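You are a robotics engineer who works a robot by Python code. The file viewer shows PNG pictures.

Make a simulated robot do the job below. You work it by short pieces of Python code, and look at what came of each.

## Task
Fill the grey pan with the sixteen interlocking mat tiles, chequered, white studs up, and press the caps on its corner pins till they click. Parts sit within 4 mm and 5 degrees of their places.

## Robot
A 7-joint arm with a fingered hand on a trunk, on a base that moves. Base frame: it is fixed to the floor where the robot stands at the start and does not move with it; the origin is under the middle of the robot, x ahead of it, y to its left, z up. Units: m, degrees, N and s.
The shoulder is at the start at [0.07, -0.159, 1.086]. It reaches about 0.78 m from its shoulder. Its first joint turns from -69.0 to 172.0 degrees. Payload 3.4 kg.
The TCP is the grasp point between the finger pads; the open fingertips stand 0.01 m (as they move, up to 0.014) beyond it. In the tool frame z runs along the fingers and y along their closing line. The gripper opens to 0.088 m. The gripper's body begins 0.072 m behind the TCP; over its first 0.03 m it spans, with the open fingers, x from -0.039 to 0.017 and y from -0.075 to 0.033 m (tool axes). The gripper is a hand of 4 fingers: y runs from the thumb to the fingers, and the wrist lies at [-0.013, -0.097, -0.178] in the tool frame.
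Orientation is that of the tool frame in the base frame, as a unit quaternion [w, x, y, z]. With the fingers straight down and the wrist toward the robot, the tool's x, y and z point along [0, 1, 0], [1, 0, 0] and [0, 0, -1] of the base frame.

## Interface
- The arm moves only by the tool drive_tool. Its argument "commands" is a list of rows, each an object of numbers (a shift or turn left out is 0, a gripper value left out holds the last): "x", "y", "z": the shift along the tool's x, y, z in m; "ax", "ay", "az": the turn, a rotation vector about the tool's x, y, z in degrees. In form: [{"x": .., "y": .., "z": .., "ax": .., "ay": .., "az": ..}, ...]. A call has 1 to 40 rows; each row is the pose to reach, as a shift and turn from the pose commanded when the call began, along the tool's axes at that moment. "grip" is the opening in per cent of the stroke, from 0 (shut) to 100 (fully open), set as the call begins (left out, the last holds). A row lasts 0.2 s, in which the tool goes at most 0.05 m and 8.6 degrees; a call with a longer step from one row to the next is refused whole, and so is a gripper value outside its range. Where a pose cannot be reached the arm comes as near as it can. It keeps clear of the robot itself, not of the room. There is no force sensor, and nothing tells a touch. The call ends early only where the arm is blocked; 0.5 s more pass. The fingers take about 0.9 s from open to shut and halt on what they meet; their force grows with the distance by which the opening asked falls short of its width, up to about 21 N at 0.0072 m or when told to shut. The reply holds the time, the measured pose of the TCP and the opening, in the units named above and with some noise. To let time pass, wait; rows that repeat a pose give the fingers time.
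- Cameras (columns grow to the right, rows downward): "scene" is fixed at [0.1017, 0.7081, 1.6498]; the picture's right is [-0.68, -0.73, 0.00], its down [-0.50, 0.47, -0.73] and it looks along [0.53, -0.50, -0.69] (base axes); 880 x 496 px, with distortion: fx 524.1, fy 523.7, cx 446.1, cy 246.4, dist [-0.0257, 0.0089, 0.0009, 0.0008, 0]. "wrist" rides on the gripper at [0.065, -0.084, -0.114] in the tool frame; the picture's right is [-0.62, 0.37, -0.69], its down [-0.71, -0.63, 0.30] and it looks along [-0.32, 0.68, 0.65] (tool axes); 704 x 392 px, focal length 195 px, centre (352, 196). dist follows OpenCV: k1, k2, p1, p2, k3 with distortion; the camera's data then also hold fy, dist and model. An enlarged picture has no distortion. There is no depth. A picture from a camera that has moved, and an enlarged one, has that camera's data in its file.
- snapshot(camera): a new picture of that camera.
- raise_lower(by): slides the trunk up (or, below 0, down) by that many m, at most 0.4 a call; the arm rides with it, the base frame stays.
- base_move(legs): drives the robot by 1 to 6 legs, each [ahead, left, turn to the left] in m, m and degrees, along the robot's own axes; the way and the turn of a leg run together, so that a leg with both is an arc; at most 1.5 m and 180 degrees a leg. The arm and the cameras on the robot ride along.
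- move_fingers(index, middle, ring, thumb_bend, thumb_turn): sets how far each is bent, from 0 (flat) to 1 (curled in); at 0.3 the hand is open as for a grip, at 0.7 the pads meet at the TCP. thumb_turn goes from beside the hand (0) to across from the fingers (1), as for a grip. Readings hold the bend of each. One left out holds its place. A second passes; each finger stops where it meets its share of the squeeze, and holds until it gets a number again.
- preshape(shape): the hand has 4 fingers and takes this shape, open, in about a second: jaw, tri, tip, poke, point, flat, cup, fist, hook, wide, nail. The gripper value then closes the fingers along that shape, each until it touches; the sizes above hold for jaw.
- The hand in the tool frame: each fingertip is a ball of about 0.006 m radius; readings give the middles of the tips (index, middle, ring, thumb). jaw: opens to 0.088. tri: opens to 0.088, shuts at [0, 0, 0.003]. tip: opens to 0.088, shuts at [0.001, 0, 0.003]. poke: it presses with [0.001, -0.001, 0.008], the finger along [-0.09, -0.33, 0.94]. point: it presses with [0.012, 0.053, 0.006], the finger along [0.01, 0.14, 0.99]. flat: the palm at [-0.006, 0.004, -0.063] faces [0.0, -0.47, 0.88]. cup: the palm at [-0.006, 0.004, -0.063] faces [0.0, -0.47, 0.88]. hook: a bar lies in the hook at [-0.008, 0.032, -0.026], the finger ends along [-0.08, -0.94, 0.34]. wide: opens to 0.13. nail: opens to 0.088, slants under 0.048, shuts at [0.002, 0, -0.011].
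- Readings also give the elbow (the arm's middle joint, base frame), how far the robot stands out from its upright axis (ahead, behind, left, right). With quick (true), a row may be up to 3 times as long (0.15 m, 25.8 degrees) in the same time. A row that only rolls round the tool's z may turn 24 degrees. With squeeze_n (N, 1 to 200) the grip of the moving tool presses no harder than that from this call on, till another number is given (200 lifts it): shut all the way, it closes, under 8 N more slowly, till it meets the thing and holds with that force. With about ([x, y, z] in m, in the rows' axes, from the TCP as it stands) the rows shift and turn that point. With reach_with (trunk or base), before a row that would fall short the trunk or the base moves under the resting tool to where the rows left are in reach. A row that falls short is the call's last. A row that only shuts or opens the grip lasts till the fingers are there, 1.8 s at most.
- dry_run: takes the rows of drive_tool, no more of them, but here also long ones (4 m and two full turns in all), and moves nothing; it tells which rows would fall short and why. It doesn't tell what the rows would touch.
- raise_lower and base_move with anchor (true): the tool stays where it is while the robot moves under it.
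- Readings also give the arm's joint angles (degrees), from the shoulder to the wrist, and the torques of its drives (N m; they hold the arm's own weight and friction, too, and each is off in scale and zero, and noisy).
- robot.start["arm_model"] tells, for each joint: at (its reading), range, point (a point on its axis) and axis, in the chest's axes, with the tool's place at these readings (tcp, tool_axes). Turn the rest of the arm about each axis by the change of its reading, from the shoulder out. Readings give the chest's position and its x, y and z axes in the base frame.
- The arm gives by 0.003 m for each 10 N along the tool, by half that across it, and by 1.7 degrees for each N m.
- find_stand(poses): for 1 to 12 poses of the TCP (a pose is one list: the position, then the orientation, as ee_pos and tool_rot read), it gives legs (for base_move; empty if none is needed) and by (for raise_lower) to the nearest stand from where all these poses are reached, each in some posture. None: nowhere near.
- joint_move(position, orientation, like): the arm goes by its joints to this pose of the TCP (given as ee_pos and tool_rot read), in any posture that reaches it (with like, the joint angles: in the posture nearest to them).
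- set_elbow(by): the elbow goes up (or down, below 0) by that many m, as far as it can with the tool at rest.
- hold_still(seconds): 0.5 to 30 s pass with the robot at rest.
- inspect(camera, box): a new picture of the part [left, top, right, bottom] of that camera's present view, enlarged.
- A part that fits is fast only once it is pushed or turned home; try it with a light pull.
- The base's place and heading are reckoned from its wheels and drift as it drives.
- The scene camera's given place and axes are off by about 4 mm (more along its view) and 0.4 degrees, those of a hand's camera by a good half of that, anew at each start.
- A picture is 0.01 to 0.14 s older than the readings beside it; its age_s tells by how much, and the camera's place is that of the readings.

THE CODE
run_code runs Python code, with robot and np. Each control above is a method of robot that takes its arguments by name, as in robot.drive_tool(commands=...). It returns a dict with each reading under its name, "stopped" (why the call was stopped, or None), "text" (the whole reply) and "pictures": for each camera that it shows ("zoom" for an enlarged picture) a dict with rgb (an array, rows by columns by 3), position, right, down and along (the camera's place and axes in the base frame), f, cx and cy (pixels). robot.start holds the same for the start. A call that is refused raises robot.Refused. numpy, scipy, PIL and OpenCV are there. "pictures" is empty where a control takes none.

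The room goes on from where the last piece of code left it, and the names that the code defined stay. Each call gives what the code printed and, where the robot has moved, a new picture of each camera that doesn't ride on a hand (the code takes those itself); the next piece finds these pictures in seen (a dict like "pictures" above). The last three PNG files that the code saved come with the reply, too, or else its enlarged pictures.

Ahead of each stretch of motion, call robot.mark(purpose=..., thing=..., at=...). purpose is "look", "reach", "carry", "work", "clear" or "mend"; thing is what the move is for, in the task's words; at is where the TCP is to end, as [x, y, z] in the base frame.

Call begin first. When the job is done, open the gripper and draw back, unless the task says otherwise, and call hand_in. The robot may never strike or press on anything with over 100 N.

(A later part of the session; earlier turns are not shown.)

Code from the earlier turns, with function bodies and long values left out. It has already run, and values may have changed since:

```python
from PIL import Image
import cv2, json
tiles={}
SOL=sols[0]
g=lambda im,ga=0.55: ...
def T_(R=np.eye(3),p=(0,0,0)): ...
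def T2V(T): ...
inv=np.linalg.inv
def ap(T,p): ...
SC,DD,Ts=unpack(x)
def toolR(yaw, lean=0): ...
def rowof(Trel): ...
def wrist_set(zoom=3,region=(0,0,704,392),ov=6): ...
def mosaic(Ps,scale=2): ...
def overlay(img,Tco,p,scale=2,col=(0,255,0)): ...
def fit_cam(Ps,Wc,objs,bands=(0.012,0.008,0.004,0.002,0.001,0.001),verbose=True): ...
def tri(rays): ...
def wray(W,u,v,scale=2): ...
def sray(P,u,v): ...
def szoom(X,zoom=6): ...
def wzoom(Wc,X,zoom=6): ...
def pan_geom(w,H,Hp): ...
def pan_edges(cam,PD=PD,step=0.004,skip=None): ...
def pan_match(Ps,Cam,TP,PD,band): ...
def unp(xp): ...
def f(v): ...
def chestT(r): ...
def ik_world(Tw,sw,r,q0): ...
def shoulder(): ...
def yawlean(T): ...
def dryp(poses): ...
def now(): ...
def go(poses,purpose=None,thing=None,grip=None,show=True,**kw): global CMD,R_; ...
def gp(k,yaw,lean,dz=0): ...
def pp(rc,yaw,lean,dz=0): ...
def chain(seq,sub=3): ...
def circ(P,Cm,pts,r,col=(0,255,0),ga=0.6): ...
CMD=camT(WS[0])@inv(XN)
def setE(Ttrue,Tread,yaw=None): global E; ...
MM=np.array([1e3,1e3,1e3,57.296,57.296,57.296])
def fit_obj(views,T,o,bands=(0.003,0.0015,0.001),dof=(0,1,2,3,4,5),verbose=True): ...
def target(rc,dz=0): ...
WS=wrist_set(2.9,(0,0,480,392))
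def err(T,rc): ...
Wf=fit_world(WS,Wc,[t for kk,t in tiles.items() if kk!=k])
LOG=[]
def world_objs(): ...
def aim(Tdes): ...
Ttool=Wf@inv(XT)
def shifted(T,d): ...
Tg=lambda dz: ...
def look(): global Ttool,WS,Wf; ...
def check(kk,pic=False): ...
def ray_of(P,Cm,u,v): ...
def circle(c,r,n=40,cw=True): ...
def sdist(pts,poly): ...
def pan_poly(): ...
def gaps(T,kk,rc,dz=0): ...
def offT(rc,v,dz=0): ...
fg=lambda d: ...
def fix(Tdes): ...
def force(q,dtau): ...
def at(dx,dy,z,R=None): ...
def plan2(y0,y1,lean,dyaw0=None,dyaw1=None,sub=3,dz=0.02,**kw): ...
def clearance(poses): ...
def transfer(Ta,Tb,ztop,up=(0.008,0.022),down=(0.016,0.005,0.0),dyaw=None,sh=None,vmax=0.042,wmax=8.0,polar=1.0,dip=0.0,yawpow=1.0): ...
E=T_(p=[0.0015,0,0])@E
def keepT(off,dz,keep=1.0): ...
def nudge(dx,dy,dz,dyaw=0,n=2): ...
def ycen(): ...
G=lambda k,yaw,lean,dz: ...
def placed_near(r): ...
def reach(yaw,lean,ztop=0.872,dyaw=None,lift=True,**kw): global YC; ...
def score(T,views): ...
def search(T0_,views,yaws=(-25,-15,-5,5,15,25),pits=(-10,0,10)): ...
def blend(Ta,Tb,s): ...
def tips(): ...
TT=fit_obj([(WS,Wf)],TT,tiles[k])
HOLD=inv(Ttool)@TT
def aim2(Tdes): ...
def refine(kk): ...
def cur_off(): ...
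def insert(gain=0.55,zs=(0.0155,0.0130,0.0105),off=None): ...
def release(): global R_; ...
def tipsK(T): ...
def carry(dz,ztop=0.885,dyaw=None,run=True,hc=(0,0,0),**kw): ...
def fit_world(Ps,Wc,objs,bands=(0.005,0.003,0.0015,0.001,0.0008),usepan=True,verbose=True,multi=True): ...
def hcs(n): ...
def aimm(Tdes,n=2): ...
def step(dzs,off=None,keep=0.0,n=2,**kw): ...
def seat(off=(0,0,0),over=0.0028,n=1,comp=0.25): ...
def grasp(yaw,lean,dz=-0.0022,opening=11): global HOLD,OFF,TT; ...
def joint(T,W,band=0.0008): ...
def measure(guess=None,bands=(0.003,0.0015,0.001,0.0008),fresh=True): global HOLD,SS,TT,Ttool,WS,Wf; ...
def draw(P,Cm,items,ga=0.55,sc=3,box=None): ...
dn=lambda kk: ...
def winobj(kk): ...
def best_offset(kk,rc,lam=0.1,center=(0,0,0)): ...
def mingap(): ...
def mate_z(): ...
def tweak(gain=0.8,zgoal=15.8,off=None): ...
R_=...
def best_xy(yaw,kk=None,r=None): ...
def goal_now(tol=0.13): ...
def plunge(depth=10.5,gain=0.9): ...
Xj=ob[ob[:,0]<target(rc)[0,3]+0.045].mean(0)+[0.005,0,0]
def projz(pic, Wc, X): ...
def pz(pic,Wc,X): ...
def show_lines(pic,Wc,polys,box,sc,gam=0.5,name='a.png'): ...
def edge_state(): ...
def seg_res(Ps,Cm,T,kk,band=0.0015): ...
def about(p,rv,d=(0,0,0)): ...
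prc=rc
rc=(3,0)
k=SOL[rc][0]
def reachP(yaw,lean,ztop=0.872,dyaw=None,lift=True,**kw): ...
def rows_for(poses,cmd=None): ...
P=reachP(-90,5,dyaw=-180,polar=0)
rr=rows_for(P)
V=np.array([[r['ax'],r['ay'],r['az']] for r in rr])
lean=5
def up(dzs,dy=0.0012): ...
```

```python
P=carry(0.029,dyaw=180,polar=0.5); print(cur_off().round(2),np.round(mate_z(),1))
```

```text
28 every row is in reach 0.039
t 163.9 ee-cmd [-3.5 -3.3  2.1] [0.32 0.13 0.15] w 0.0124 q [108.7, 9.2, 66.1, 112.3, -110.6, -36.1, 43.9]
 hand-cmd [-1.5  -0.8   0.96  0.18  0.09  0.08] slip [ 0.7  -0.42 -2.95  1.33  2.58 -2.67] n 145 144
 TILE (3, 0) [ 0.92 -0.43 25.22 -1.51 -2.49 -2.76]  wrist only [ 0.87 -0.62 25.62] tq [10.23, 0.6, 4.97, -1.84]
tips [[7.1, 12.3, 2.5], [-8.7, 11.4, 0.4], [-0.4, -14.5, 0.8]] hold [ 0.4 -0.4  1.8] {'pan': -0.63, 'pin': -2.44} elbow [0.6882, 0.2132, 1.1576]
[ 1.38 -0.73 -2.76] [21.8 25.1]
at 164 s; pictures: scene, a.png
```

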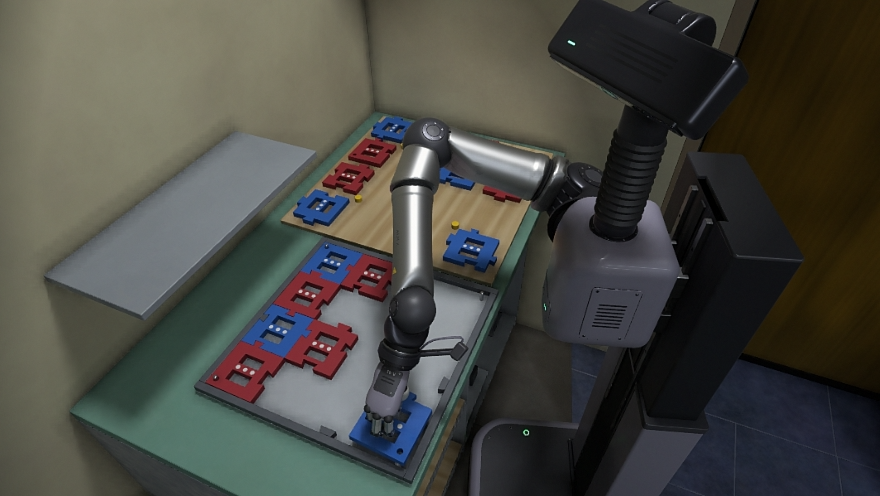

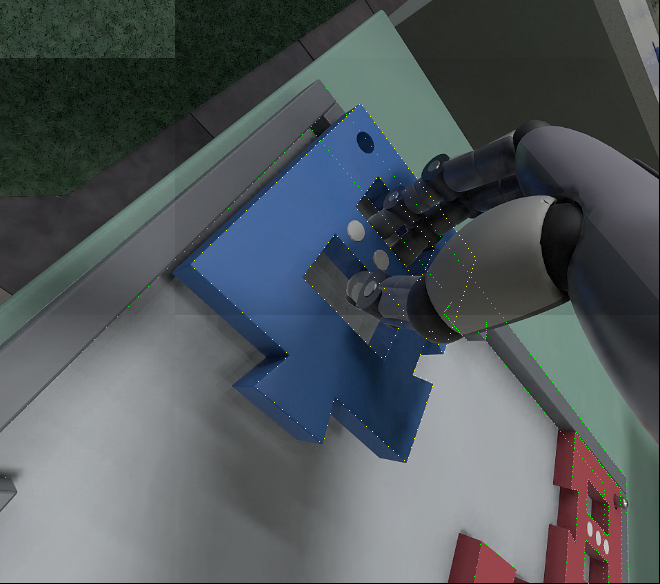

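```python
OFF=np.array([-0.2,0.1,0.0])
step([0.0255,0.0235],n=1); print(cur_off().round(2),np.round(mate_z(),1))
```

```text
t 164.9 ee-cmd [-2.  -2.8  1.9] [ 0.32 -0.24  0.03] w 0.0111 q [107.8, 10.7, 65.5, 112.0, -108.0, -31.9, 38.9]
 hand-cmd [-0.37 -1.2   1.21  0.26 -0.12 -0.03] slip [-0.03  0.39 -0.16 -1.31  1.44 -0.86] n 145 148
 TILE (3, 0) [-1.26 -0.73 23.04  1.24 -1.66 -0.75]  wrist only [-1.36 -1.13 23.44] tq [10.58, 1.3, 5.24, -1.31]
 gaps {'pan': -0.62, 'pin': 0.61} aim [-0.2  0.1  0. ] tips [[6.4, 12.2, 2.5], [-8.6, 11.3, -0.0], [-0.4, -14.1, 1.0]]
[-0.94 -0.5  -0.75] [20.5 25.5]
at 165 s; pictures: scene, a.png
```

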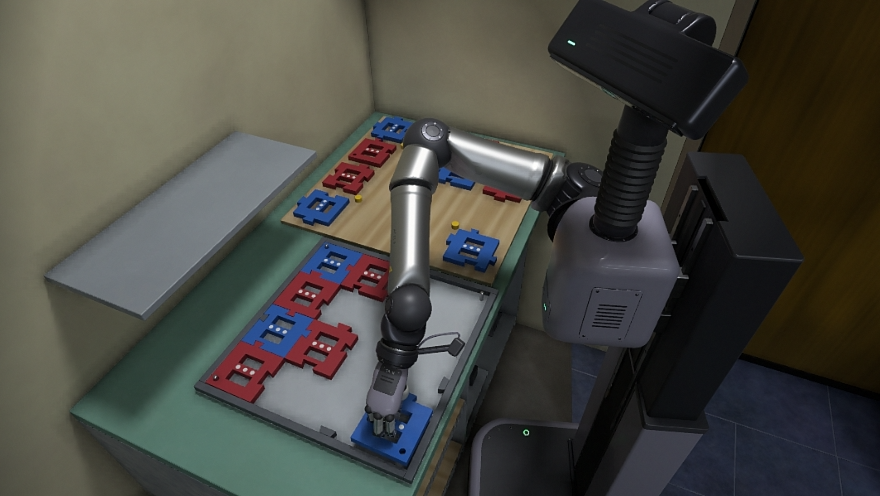

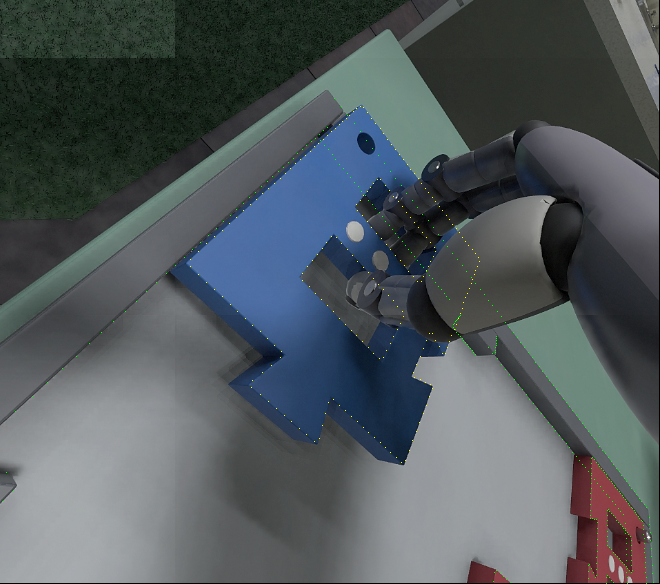

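```python
OFF=np.array([0.25,-0.2,0.1])
step([0.020,0.0165],keep=0.4,n=1); print(cur_off().round(2),np.round(mate_z(),1))
```

```text
t 166.0 ee-cmd [-1.1 -2.8  2.9] [0.38 0.07 0.31] w 0.0107 q [107.3, 10.1, 64.7, 110.4, -104.7, -30.9, 35.6]
 hand-cmd [ 0.11 -1.1   1.06  0.4  -0.    0.29] slip [ 0.11  0.2  -0.38 -1.4   2.2   1.26] n 144 146
 TILE (3, 0) [-0.49 -0.43 16.25  1.74 -2.75  1.04]  wrist only [-0.63 -1.11 16.75] tq [10.65, 1.25, 5.02, -1.2]
 gaps {'pan': 0.03, 'pin': 0.18} aim [ 0.25 -0.2   0.1 ] tips [[8.0, 11.9, 1.7], [-8.0, 10.9, 0.6], [-0.5, -13.9, 0.4]]
[ 0.03 -0.09  1.04] [12.4 20.1]
at 166 s; pictures: scene, a.png
```

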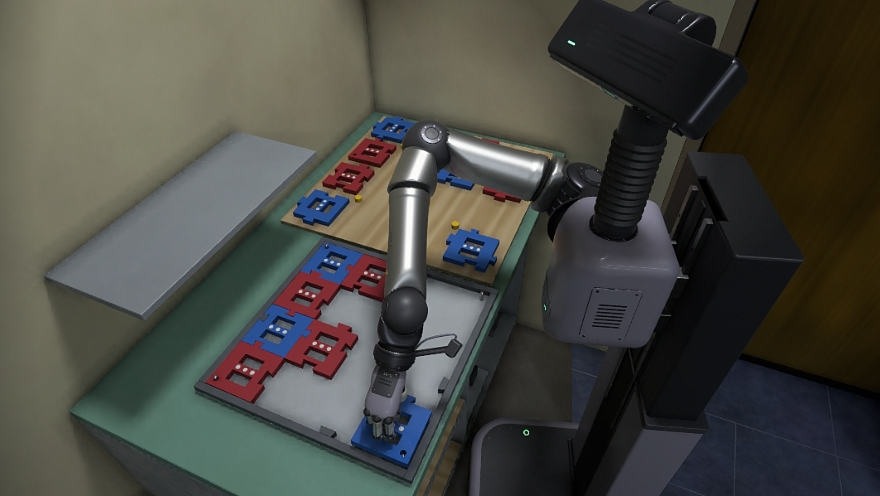

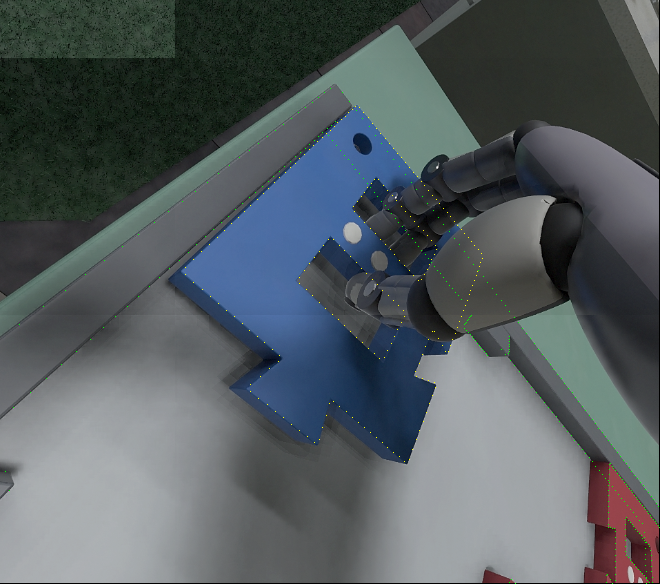

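```python
OFF=np.array([0.0,-0.1,-0.15])
step([0.0145,0.010,0.004],keep=0.0,n=1); print(cur_off().round(2),np.round(mate_z(),1))
```

```text
t 167.2 ee-cmd [-2.  -2.5  0.6] [ 0.16 -0.19  0.17] w 0.0118 q [105.9, 9.1, 63.7, 107.8, -100.3, -30.1, 32.7]
 hand-cmd [-0.45 -0.81  0.65  0.19 -0.17  0.13] slip [-0.01 -0.02 -0.95  1.25  2.53  0.56] n 147 147
 TILE (3, 0) [ 0.59  0.26  3.44 -1.02 -2.69  0.56]  wrist only [ 0.43 -0.45  4.  ] tq [11.04, 0.49, 5.28, -1.57]
 gaps {'pan': 0.34, 'pin': 0.01} aim [ 0.   -0.1  -0.15] tips [[6.4, 12.4, 0.4], [-7.6, 12.0, 0.5], [-0.5, -13.9, -0.9]]
[1.09 0.07 0.56] [0.2 4.9]
at 167 s; pictures: scene, a.png
```

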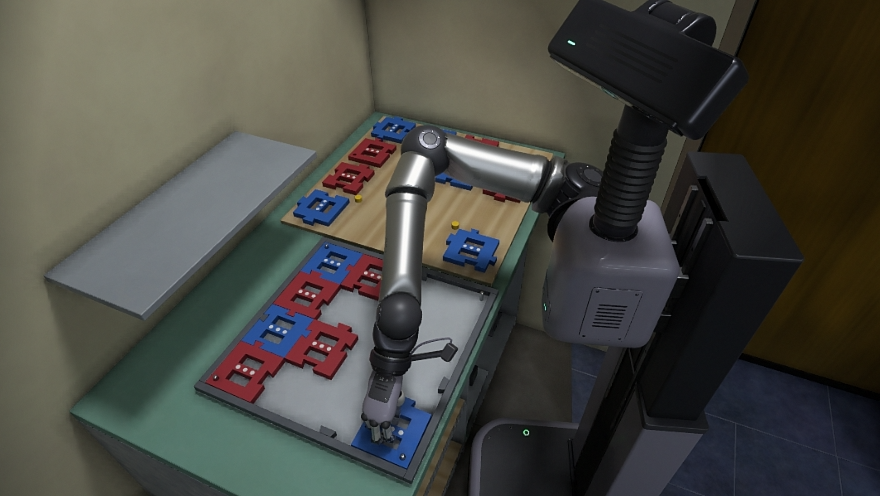

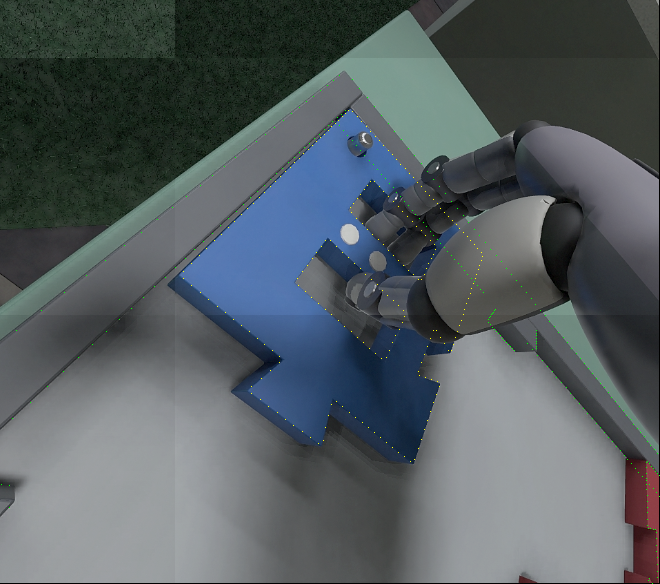

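```python
p=TT[:3,3]
P=[about(p,[0,0,a],d)@now() for a,d in ((-0.6,(-1.2,-0.1,0.0)),(-0.7,(-1.3,-0.1,-2.5)),(-0.7,(-0.9,0.4,-6.0)))]
go(P,'carry','mat tile',show=False); measure(); print(cur_off().round(2),mingap(),mate_z(),tipsK(TT))
```

```text
hand-cmd [ 0.27 -1.28 -0.74 -0.35 -0.31 -0.05] slip [-0.56  0.02  0.89 -0.69 -2.8  -0.2 ] n 148 147
 TILE (3, 0) [-0.47  0.2  -0.25  0.21 -0.01 -0.19]  wrist only [-0.81 -0.45  0.72] tq [9.53, -0.3, 3.81, -0.44]
[-0.47  0.24 -0.19] 0.22695701334404986 (np.float64(-0.43697695311839535), np.float64(-0.05787244658772561)) [[6.9, 12.5, 1.2], [-7.2, 11.9, 1.9], [0.1, -13.9, 0.2]]
at 168 s; pictures: scene, a.png
```

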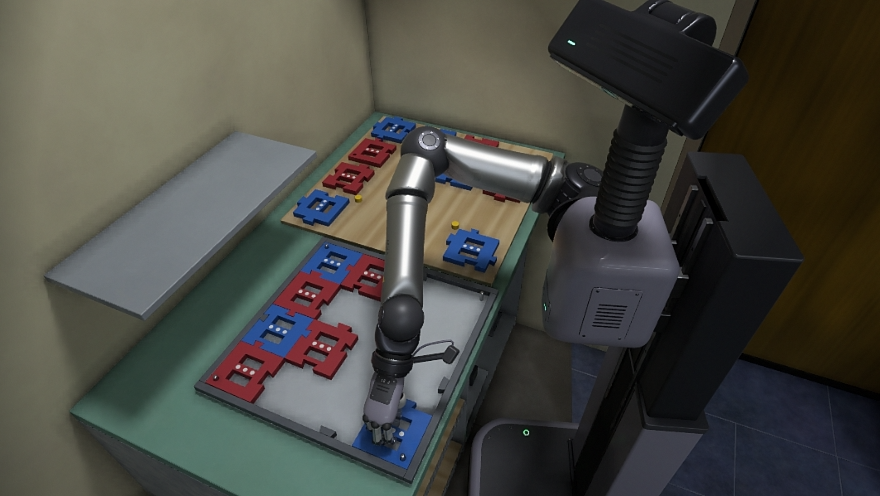

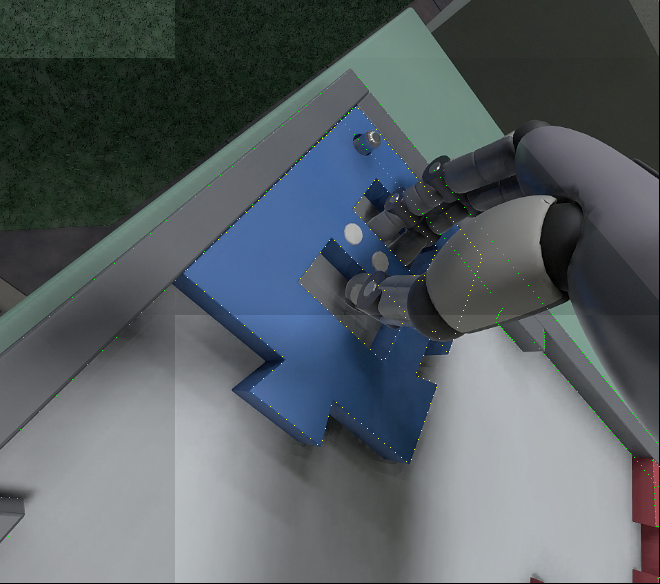

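```python
s=szoom(TT[:3,3]+[0,0,0.015],6); Image.fromarray(cv2.resize(g(s['rgb'],0.6)[100:400,280:640],None,fx=3,fy=3,interpolation=cv2.INTER_CUBIC)).save('a.png')
w=wzoom(Wf,TT[:3,3]+[0,0.005,0.008],6); Image.fromarray(cv2.resize(g(w['rgb'],0.5),None,fx=1.8,fy=1.8,interpolation=cv2.INTER_CUBIC)).save('b.png')
print(yawlean(Ttool),T2V(inv(T_(toolR(90,0)))@T_(Ttool[:3,:3]))*MM,(HOLD[:3,3]*1e3).round(1))
seenb={}
for l in LOG:
    r=l['r']
    for i,j in ((0,0),(1,1),(3,3)): seenb.setdefault((j,r['bend'][i]),[]).append(r['fingertips'][j])
for kk in sorted(seenb): print(kk,len(seenb[kk]),(np.mean(seenb[kk],0)*1e3).round(1))
```

```text
(np.float64(91.58343489297944), np.float64(-1.0092031104338448)) [ 0.      0.      0.      0.2963  1.0052 -1.5809] [-0.1 -1.   2.3]
(0, 0.61) 1 [ 6.7 15.9  3.3]
(0, 0.62) 5 [ 5.9 14.8  3.4]
(0, 0.63) 5 [ 5.7 13.6  3.3]
(0, 0.64) 5 [ 7.4 12.1  3.6]
(0, 0.65) 28 [ 7.3 11.2  3.2]
(0, 0.66) 34 [ 7.4 10.1  3. ]
(0, 0.67) 11 [ 7.5 10.3  3.1]
(0, 0.68) 1 [5.6 9.3 2.3]
(1, 0.61) 1 [-7.9 17.   2.8]
(1, 0.62) 1 [-8.3 15.7  3.4]
(1, 0.63) 4 [-8.9 13.2  3.2]
(1, 0.64) 5 [-9.5 12.7  3.1]
(1, 0.65) 18 [-7.4 11.6  2.9]
(1, 0.66) 34 [-7.7 10.6  3.1]
(1, 0.67) 24 [-7.8  9.6  3.3]
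(1, 0.68) 1 [-6.8 10.2  1.6]
(1, 0.69) 1 [-7.7  8.   2.1]
(1, 0.7) 1 [-7.4  7.4  1.6]
(3, 0.59) 3 [ -2.7 -18.    2.2]
(3, 0.6) 7 [ -1.7 -18.1   2.4]
(3, 0.61) 3 [ -1.9 -17.6   2.6]
(3, 0.62) 11 [ -0.6 -13.5   1.8]
(3, 0.63) 28 [ -0.6 -14.3   2.4]
(3, 0.64) 36 [ -0.6 -13.4   2.4]
(3, 0.65) 2 [  2.9 -12.7   3.4]
at 168 s; pictures: a.png, b.png
```

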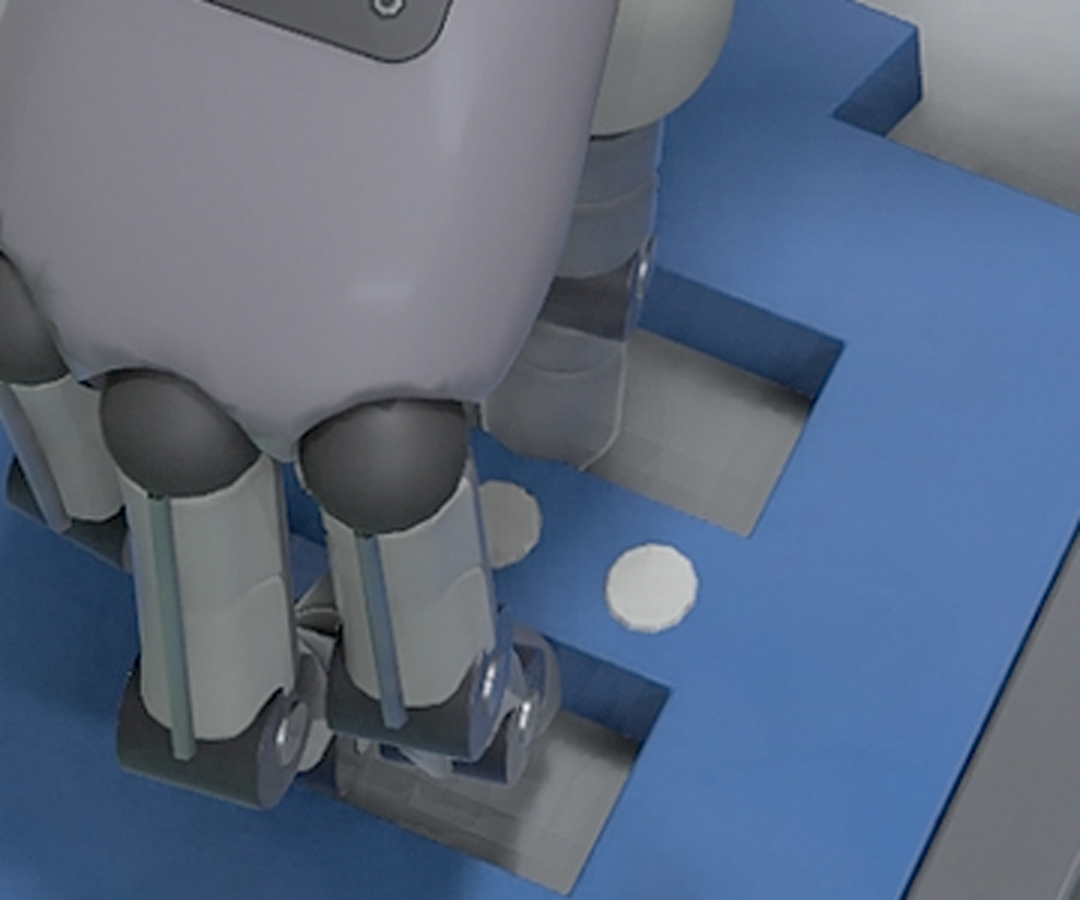

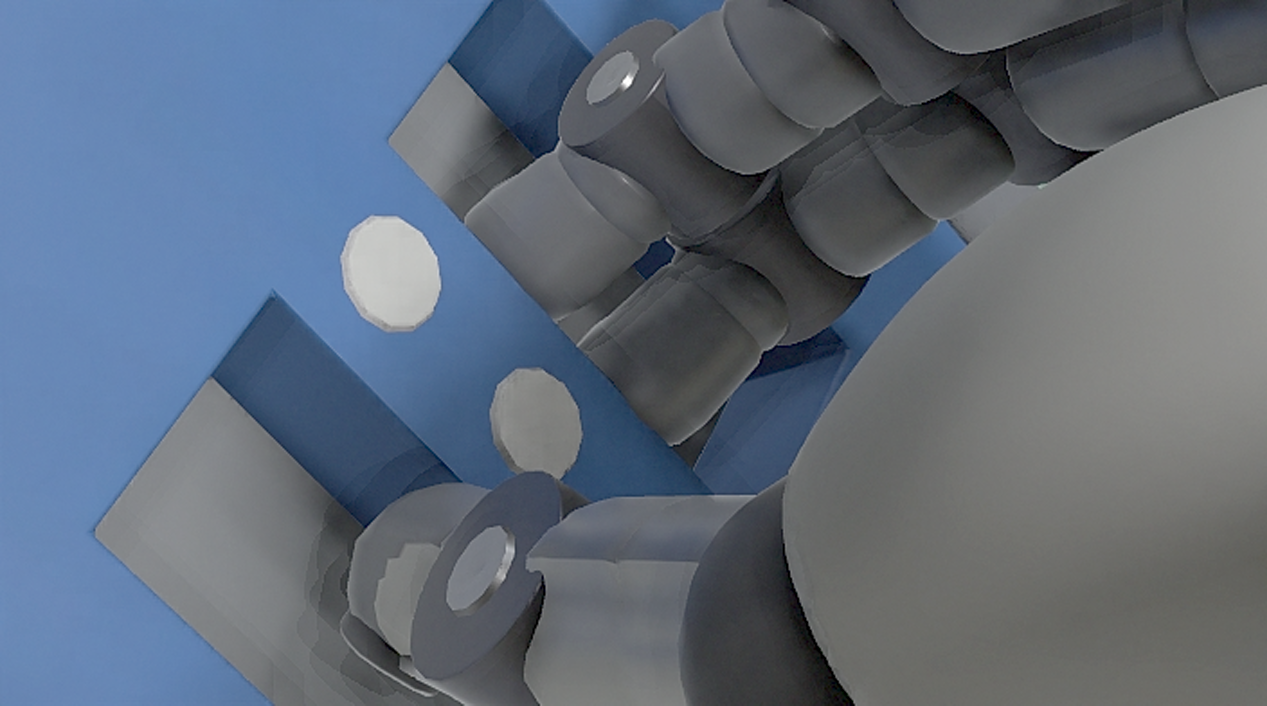

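```python
def rayz(pic,C,u): d=C[:3,:3]@[(u[0]-pic['cx'])/pic['f'],(u[1]-pic['cy'])/pic['f'],1]; return C[:3,3],d/np.linalg.norm(d)
def tri2(r1,r2):
    (a,u),(b,v)=r1,r2; t=np.linalg.lstsq(np.c_[u,-v],b-a,rcond=None)[0]; p,q=a+t[0]*u,b+t[1]*v; return (p+q)/2,np.linalg.norm(p-q)
Ti=inv(Ttool)
for nm,uw,us in (('index DIP cap',(612,78),(523,722)),('thumb IP cap',(482,570),(642,265))):
    X,e=tri2(rayz(w,Wf,np.array(uw)/1.8),rayz(s,SC,np.array(us)/3+[280,100])); print(nm,(ap(Ti,X)*1e3).round(1),round(e*1e3,2))
# draw reported tips as balls and the window in the wrist view
im=cv2.resize(g(w['rgb'],0.5),None,fx=1.8,fy=1.8,interpolation=cv2.INTER_CUBIC)
for t_ in ([7.3,11,3.1],[-7.7,10.6,3.1],[-0.6,-14,2.4]):
    X=ap(Ttool,np.array(t_)*1e-3); u=pz(w,Wf,X[None])[0]*1.8; r=0.006/ap(inv(Wf),X)[2]*w['f']*1.8; cv2.circle(im,tuple(int(v) for v in u),int(r),(255,255,0),1)
Image.fromarray(im).save('b.png')
for nm,u in (('mid DIP +x face top',(780,175)),('mid DIP +x face bottom',(668,238)),('mid DIP -x face a',(866,280)),('mid DIP -x face b',(790,343)),('idx DIP far',(675,25)),('idx DIP near',(562,140))):
    a,d=rayz(w,Wf,np.array(u)/1.8); a=ap(Ti,a); d=Ti[:3,:3]@d
    print(nm,[((a+d*(x*1e-3-a[0])/d[0])*1e3).round(1).tolist() for x in ((12,9) if 'idx' in nm else (-5,-8) if '+x' in nm else (-17,-20,-23))])
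```

```text
index DIP cap [13.3 19.5 -7.2] 0.22
thumb IP cap [  6.5 -22.2 -12.9] 0.26
mid DIP +x face top [[-5.0, 28.4, -5.1], [-8.0, 33.4, -0.3]]
mid DIP +x face bottom [[-5.0, 25.2, 6.4], [-8.0, 30.0, 11.6]]
mid DIP -x face a [[-17.0, 27.8, -5.2], [-20.0, 32.0, -1.1], [-23.0, 36.2, 2.9]]
mid DIP -x face b [[-17.0, 22.5, 1.1], [-20.0, 26.5, 5.4], [-23.0, 30.5, 9.7]]
idx DIP far [[12.0, 26.6, -9.0], [9.0, 33.1, -2.9]]
idx DIP near [[12.0, 16.1, -2.2], [9.0, 22.0, 4.3]]
at 168 s; pictures: b.png
```

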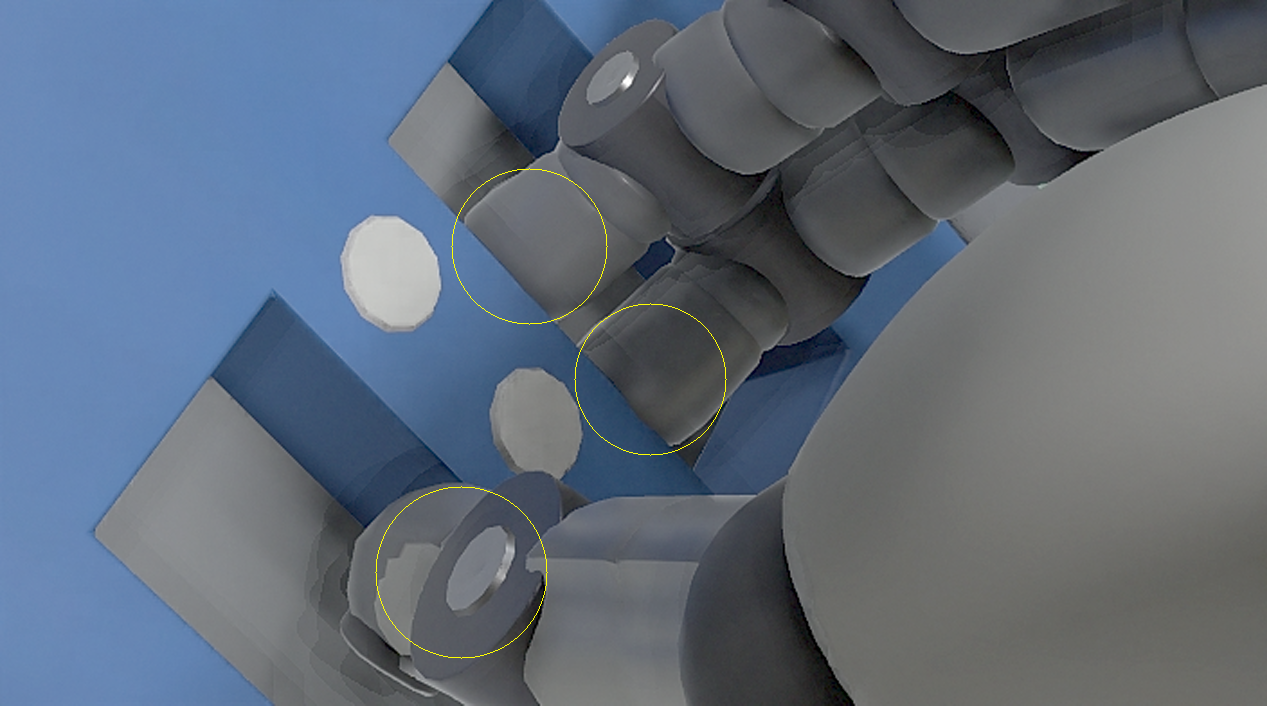

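```python
release(); prev=k; prc=rc
rc=(3,1); k=SOL[rc][0]; print(k,SOL[rc],tiles[k]['e'],tiles[k]['col'])
def ycen():
    f=np.array(R_['fingertips']); return float(np.clip(((f[0,1]+f[1,1])/2-0.0105+f[3,1]+0.0132)/2-0.0013,-0.004,0.010))
YC=0.006; lean=4
P=reachP(0,lean,dyaw=-90,polar=0.6,ztop=0.875); d=dryp(P); print(len(P),d,clearance(P),np.array([T[:3,3] for T in P[::3]]).round(3).tolist())
if d.startswith('every'):
    go(P,'reach','mat tile')
    R_=robot.move_fingers(index=0.565,middle=0.565,thumb_bend=0.68); print(R_['bend'],R_['fingertips'],R_['grip_width'])
    placed_near(prc); look(); print(tipsK(tiles[k]['T']))
    w=wzoom(Wf,ap(Ttool,[0,0.01,0]),6); Image.fromarray(cv2.resize(g(w['rgb'],0.5),None,fx=1.8,fy=1.8,interpolation=cv2.INTER_CUBIC)).save('b.png')
```

```text
released [0.63, 0.64, 0.96, 0.61, 1.0] [[0.0077, 0.0122], [-0.008, 0.0115], [0.0, -0.0192]]
(2, 3) ((2, 3), 1) [('T', -1, 'n'), ('S', -1, 'w'), ('S', 0, 'w'), ('S', -1, 'w')] R
30 every row is in reach 0.06300010786769653 [[0.633, 0.248, 0.843], [0.647, 0.238, 0.863], [0.728, 0.161, 0.873], [0.797, 0.062, 0.875], [0.846, -0.048, 0.875], [0.874, -0.165, 0.875], [0.881, -0.286, 0.875], [0.866, -0.405, 0.875], [0.83, -0.521, 0.872], [0.789, -0.601, 0.867]]
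t 177.0 ee-cmd [-2.9 -2.1  0. ] [-0.17 -0.26  0.04] w 0.0183 q [128.8, 120.3, 73.0, 73.2, -98.8, -66.4, -32.2]
[0.56, 0.56, 0.96, 0.68, 1.0] [[0.005, 0.0207, 0.0041], [-0.0094, 0.0213, 0.0036], [-0.0206, -0.0062, -0.0479], [0.0002, -0.0096, 0.0027]] 0.0159
placed (3, 0) [-0.51  0.29 -0.2 ] n 235 med 0.17
 cam n 1107 inl 1030 med 0.21
 hand-cmd [-0.2  -2.48 -1.06 -0.18 -0.29 -0.06] table [-2.48 -0.12  1.07] read-cmd [-5.98 -1.25  0.33 -0.06 -0.34 -0.09]
[[4.6, 12.2, -12.7], [-9.8, 12.8, -14.2], [-0.1, -18.1, -14.3]]
at 178 s; pictures: scene, b.png
```

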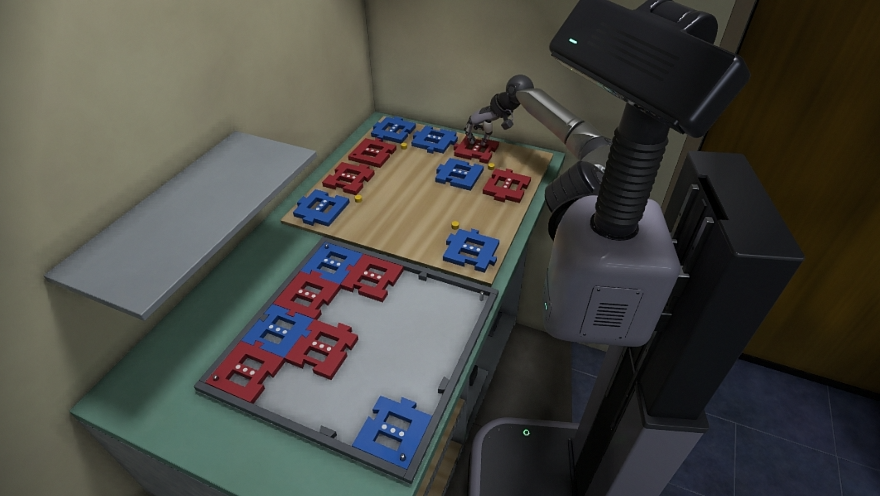

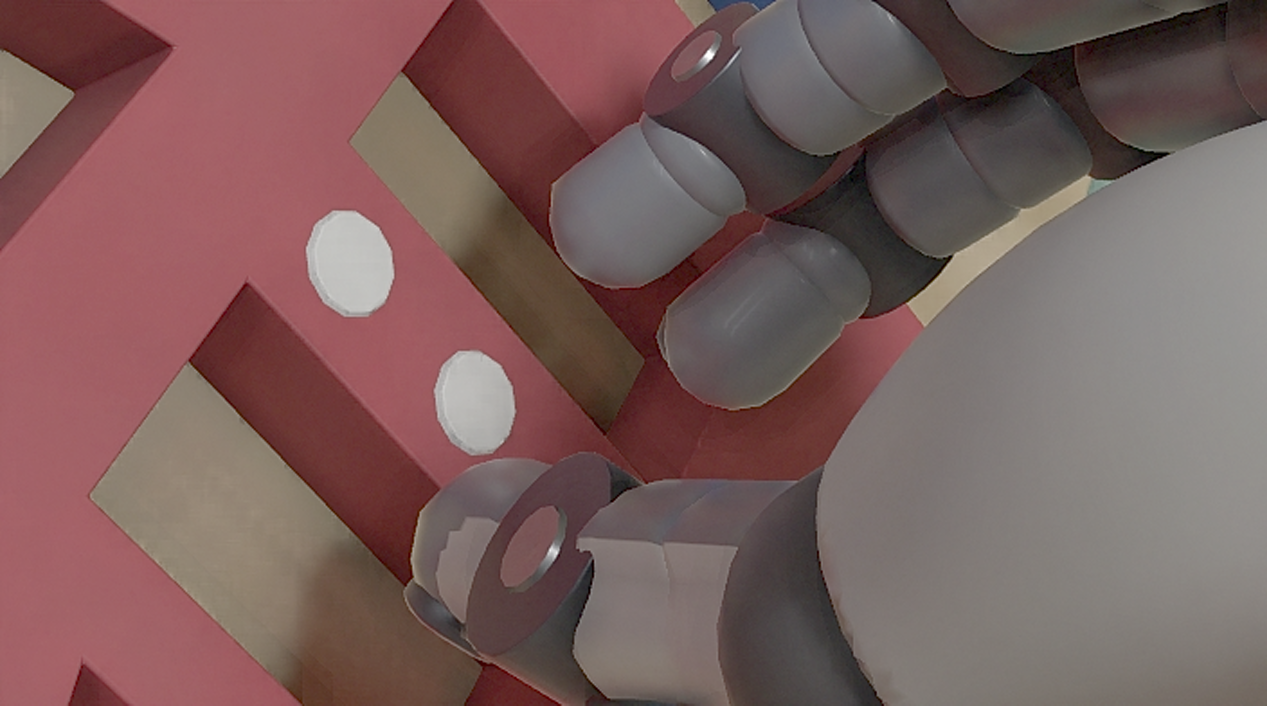

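```python
YC=0.007
def descend(yaw,lean,dz=-0.0034):
    h=(inv(tiles[k]['T'])@Ttool)[2,3]; tq0=np.array(R_['joint torques'])
    go([fix(G(k,yaw,lean,z)) for z in (h*0.62,h*0.2,dz)],'reach','mat tile',show=False); F=force(R_['joint angles'],np.array(R_['joint torques'])-tq0)[0]
    look(); T=fit_obj([(WS,Wf)],tiles[k]['T'],tiles[k],dof=(0,1,5),verbose=False); print('tile moved',(T2V(inv(tiles[k]['T'])@T)*MM).round(1)); tiles[k]['T']=T
    h=(inv(T)@Ttool)[2,3]; print('touch',F,'h',round(h*1e3,1),'tips',tipsK(T),R_['bend']); return h
h=descend(0,lean)
w=wzoom(Wf,ap(Ttool,[0,0.01,0]),6); Image.fromarray(cv2.resize(g(w['rgb'],0.5),None,fx=1.8,fy=1.8,interpolation=cv2.INTER_CUBIC)).save('b.png')
```

```text
cam n 1024 inl 952 med 0.23
 hand-cmd [-1.06 -0.99 -4.08 -0.62 -0.14 -0.09] table [-0.98 -0.8   4.14] read-cmd [-5.89 -0.07 -3.9  -0.6  -0.14 -0.1 ]
tile moved [ 0.1 -0.1  0.   0.   0.  -0.1]
touch [-0.1 -1.2 -4.9] h -0.3 tips [[4.2, 15.1, 4.6], [-9.6, 15.3, 2.9], [-0.5, -15.2, 3.1]] [0.56, 0.57, 0.96, 0.68, 1.0]
at 179 s; pictures: scene, b.png
```

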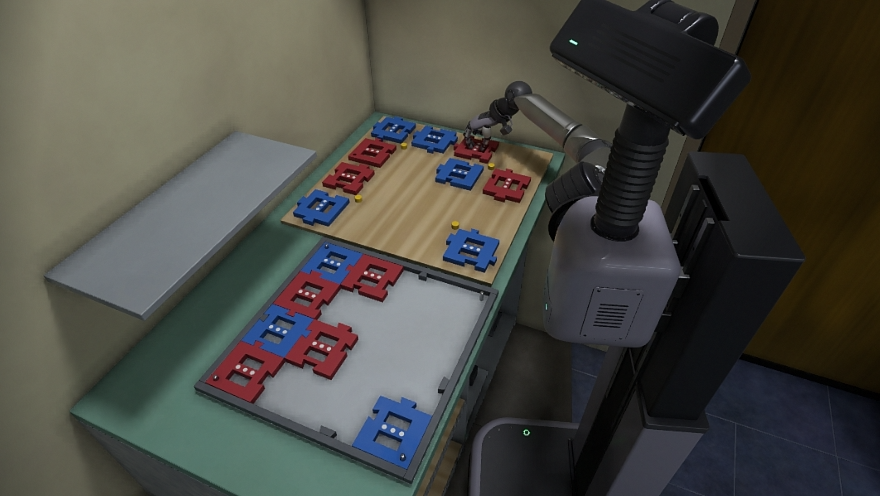

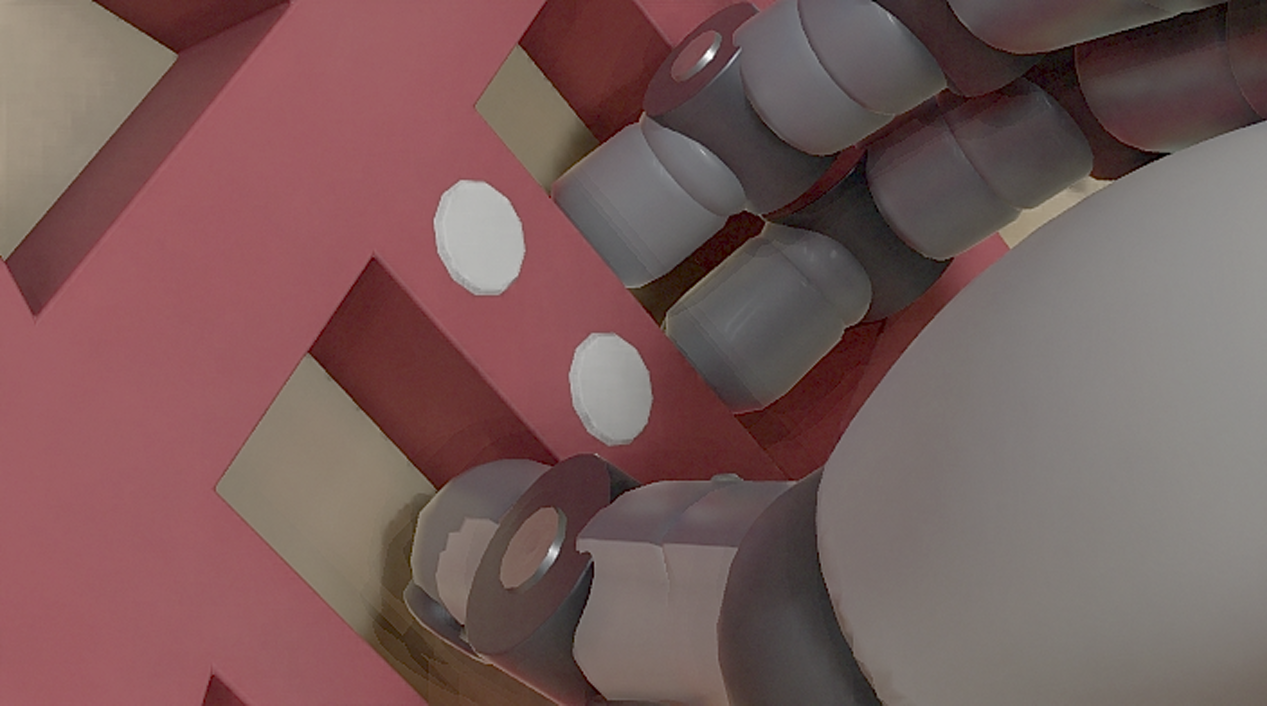

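```python
Ti=inv(Ttool); Tt=inv(T_(toolR(0),tiles[k]['T'][:3,3]))
def onsphere(u,c,r):
    a,d=rayz(w,Wf,np.array(u)/1.8); a=ap(Ti,a); d=Ti[:3,:3]@d; b=(np.array(c)*1e-3-a)@d; q=np.linalg.norm(a+b*d-np.array(c)*1e-3); s_=np.sqrt(max((r*1e-3)**2-q*q,0))
    return [((a+(b+z*s_)*d)*1e3).round(1) for z in (-1,1)],round(q*1e3,1)
for nm,u,c in (('idx',(745,125),[5.5,21,3.8]),('mid',(862,240),[-9.2,21.3,3.5])):
    sol,q=onsphere(u,c,13.3); print(nm,sol,q,[(ap(Tt@Ttool,p*1e-3)*1e3).round(1) for p in sol])
im=cv2.resize(g(w['rgb'],0.5),None,fx=1.8,fy=1.8,interpolation=cv2.INTER_CUBIC)
for t_ in ([5.5,21,3.8],[-9.2,21.3,3.5],[0.2,-9.6,2.7]):
    X=ap(Ttool,np.array(t_)*1e-3); u=pz(w,Wf,X[None])[0]*1.8; r=0.006/ap(inv(Wf),X)[2]*w['f']*1.8; cv2.circle(im,tuple(int(v) for v in u),int(r),(255,255,0),1)
Wn=ap(inv(Tt),np.array([[22.06,7.95,0],[22.06,29.05,0],[-22.06,29.05,0],[-22.06,7.95,0]])*1e-3); cv2.polylines(im,[(pz(w,Wf,Wn)*1.8).astype(np.int32)],True,(0,255,0),1)
Image.fromarray(im).save('b.png')
s=szoom(tiles[k]['T'][:3,3]+[0.015,0,0.012],6); Image.fromarray(cv2.resize(g(s['rgb'],0.5)[130:350,310:570],None,fx=4,fy=4,interpolation=cv2.INTER_CUBIC)).save('a.png')
```

```text
idx [array([ 5. , 28.1, -7.5]), array([ 3.4, 31.1, -4.6])] 13.1 [array([ 5. , 22.4, -7. ]), array([ 3.2, 25.4, -4.3])]
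mid [array([-10.2,  30.3,  -6.8]), array([-10.2,  30.3,  -6.8])] 13.7 [array([-10.2,  24.6,  -7.4]), array([-10.2,  24.6,  -7.4])]
at 179 s; pictures: b.png, a.png
```

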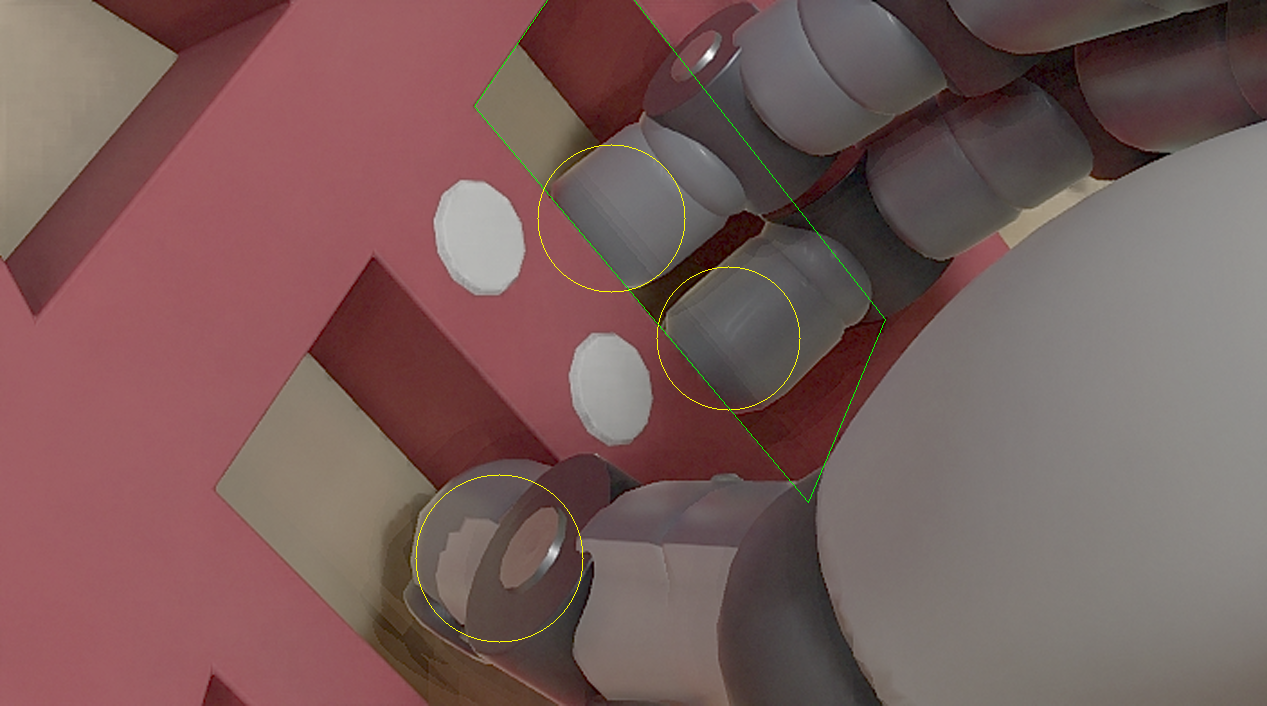

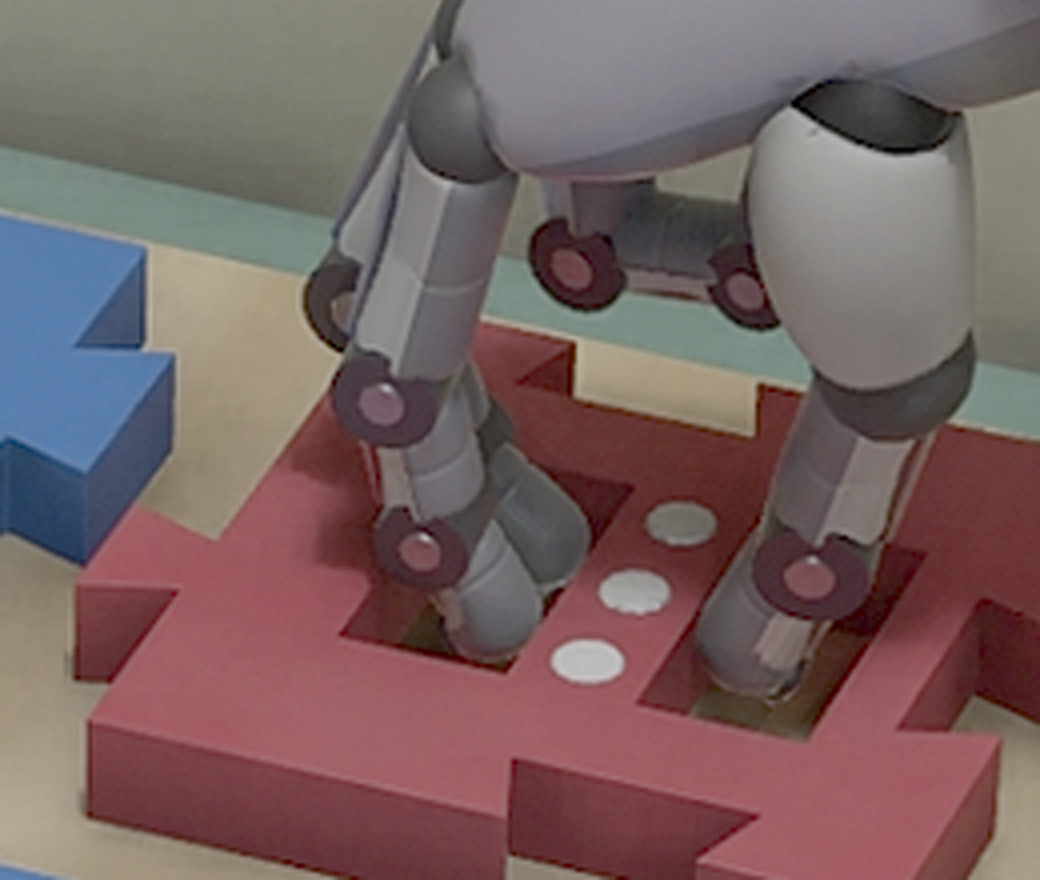

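```python
def pinch(f=0.635,t=0.745):
    global R_,TT,HOLD,OFF
    T=tiles[k]['T']; robot.mark(purpose='reach',thing='mat tile',at=[float(v) for v in CMD[:3,3]])
    R_=robot.move_fingers(index=f,middle=f,thumb_bend=t)
    tiles[k]['held']=True; look(); TT=fit_obj([(WS,Wf)],T,tiles[k],bands=(0.005,0.003,0.0015,0.001),verbose=False); HOLD=inv(Ttool)@TT
    print('held',(HOLD[:3,3]*1e3).round(1),'tips',tipsK(TT),'moved',(T2V(inv(T)@TT)*MM).round(1),R_['bend'],R_['grip_width'],R_['joint torques'])
    OFF=best_offset(k,rc); print('aim',OFF.round(2),fg(gaps(offT(rc,OFF),k,rc)))
print(R_['joint torques']); pinch(); print(R_['text'])
s=szoom(tiles[k]['T'][:3,3]+[0.015,0,0.012],6); Image.fromarray(cv2.resize(g(s['rgb'],0.5)[130:350,310:570],None,fx=4,fy=4,interpolation=cv2.INTER_CUBIC)).save('a.png')
```

```text
[-0.35, -7.0, 2.79, 1.34, 0.21, 0.26, -0.03]
 cam n 845 inl 793 med 0.16
 hand-cmd [-1.25 -1.76 -3.51 -0.47 -0.07 -0.14] table [-1.75 -1.01  3.59] read-cmd [-6.41 -0.85 -3.11 -0.39 -0.11 -0.16]
held [ 0.5  6.7 -0.7] tips [[4.4, 10.6, 5.2], [-11.2, 11.2, 5.5], [-0.0, -12.7, 2.8]] moved [ 0.3 -0.2 -0.2  0.1  0.   0. ] [0.58, 0.57, 0.96, 0.71, 1.0] 0.0089 [-0.33, -8.31, 3.03, 1.7, 0.34, 0.44, 0.0]
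aim [-0.34  0.34  0.12] {'pan': 0.41, (3, 0): 0.38}
t: 180.1
ee_pos: [0.9525, -0.2245, 0.8453]
tool_rot: [0.029, 0.544, 0.839, -0.016]
grip_width: 0.0089
shape: fingers
bend: [0.58, 0.57, 0.96, 0.71, 1.0]
fingertips: [[0.0053, 0.0173, 0.0043], [-0.0103, 0.0179, 0.0056], [-0.0206, -0.0062, -0.0479], [0.0007, -0.006, 0.0021]]
joint angles: [131.2, 120.3, 69.3, 71.0, -98.2, -64.4, -33.8]
joint torques: [-0.33, -8.31, 3.03, 1.7, 0.34, 0.44, 0.0]
elbow: [0.5801, -0.1953, 0.9932]
trunk travel left (down, up): [-0.702, 0.138]
robot x, y, heading: [0.3125, 0.1224, 41.5]
stands out: [0.293, 0.247, 0.265, 0.723]
chest position: [0.3121, 0.1064, 1.0822]
chest axes: [[0.7477, 0.664, 0.0097], [-0.664, 0.7477, 0.0093], [-0.0011, -0.0134, 0.9999]]
at 180 s; pictures: scene, a.png
```

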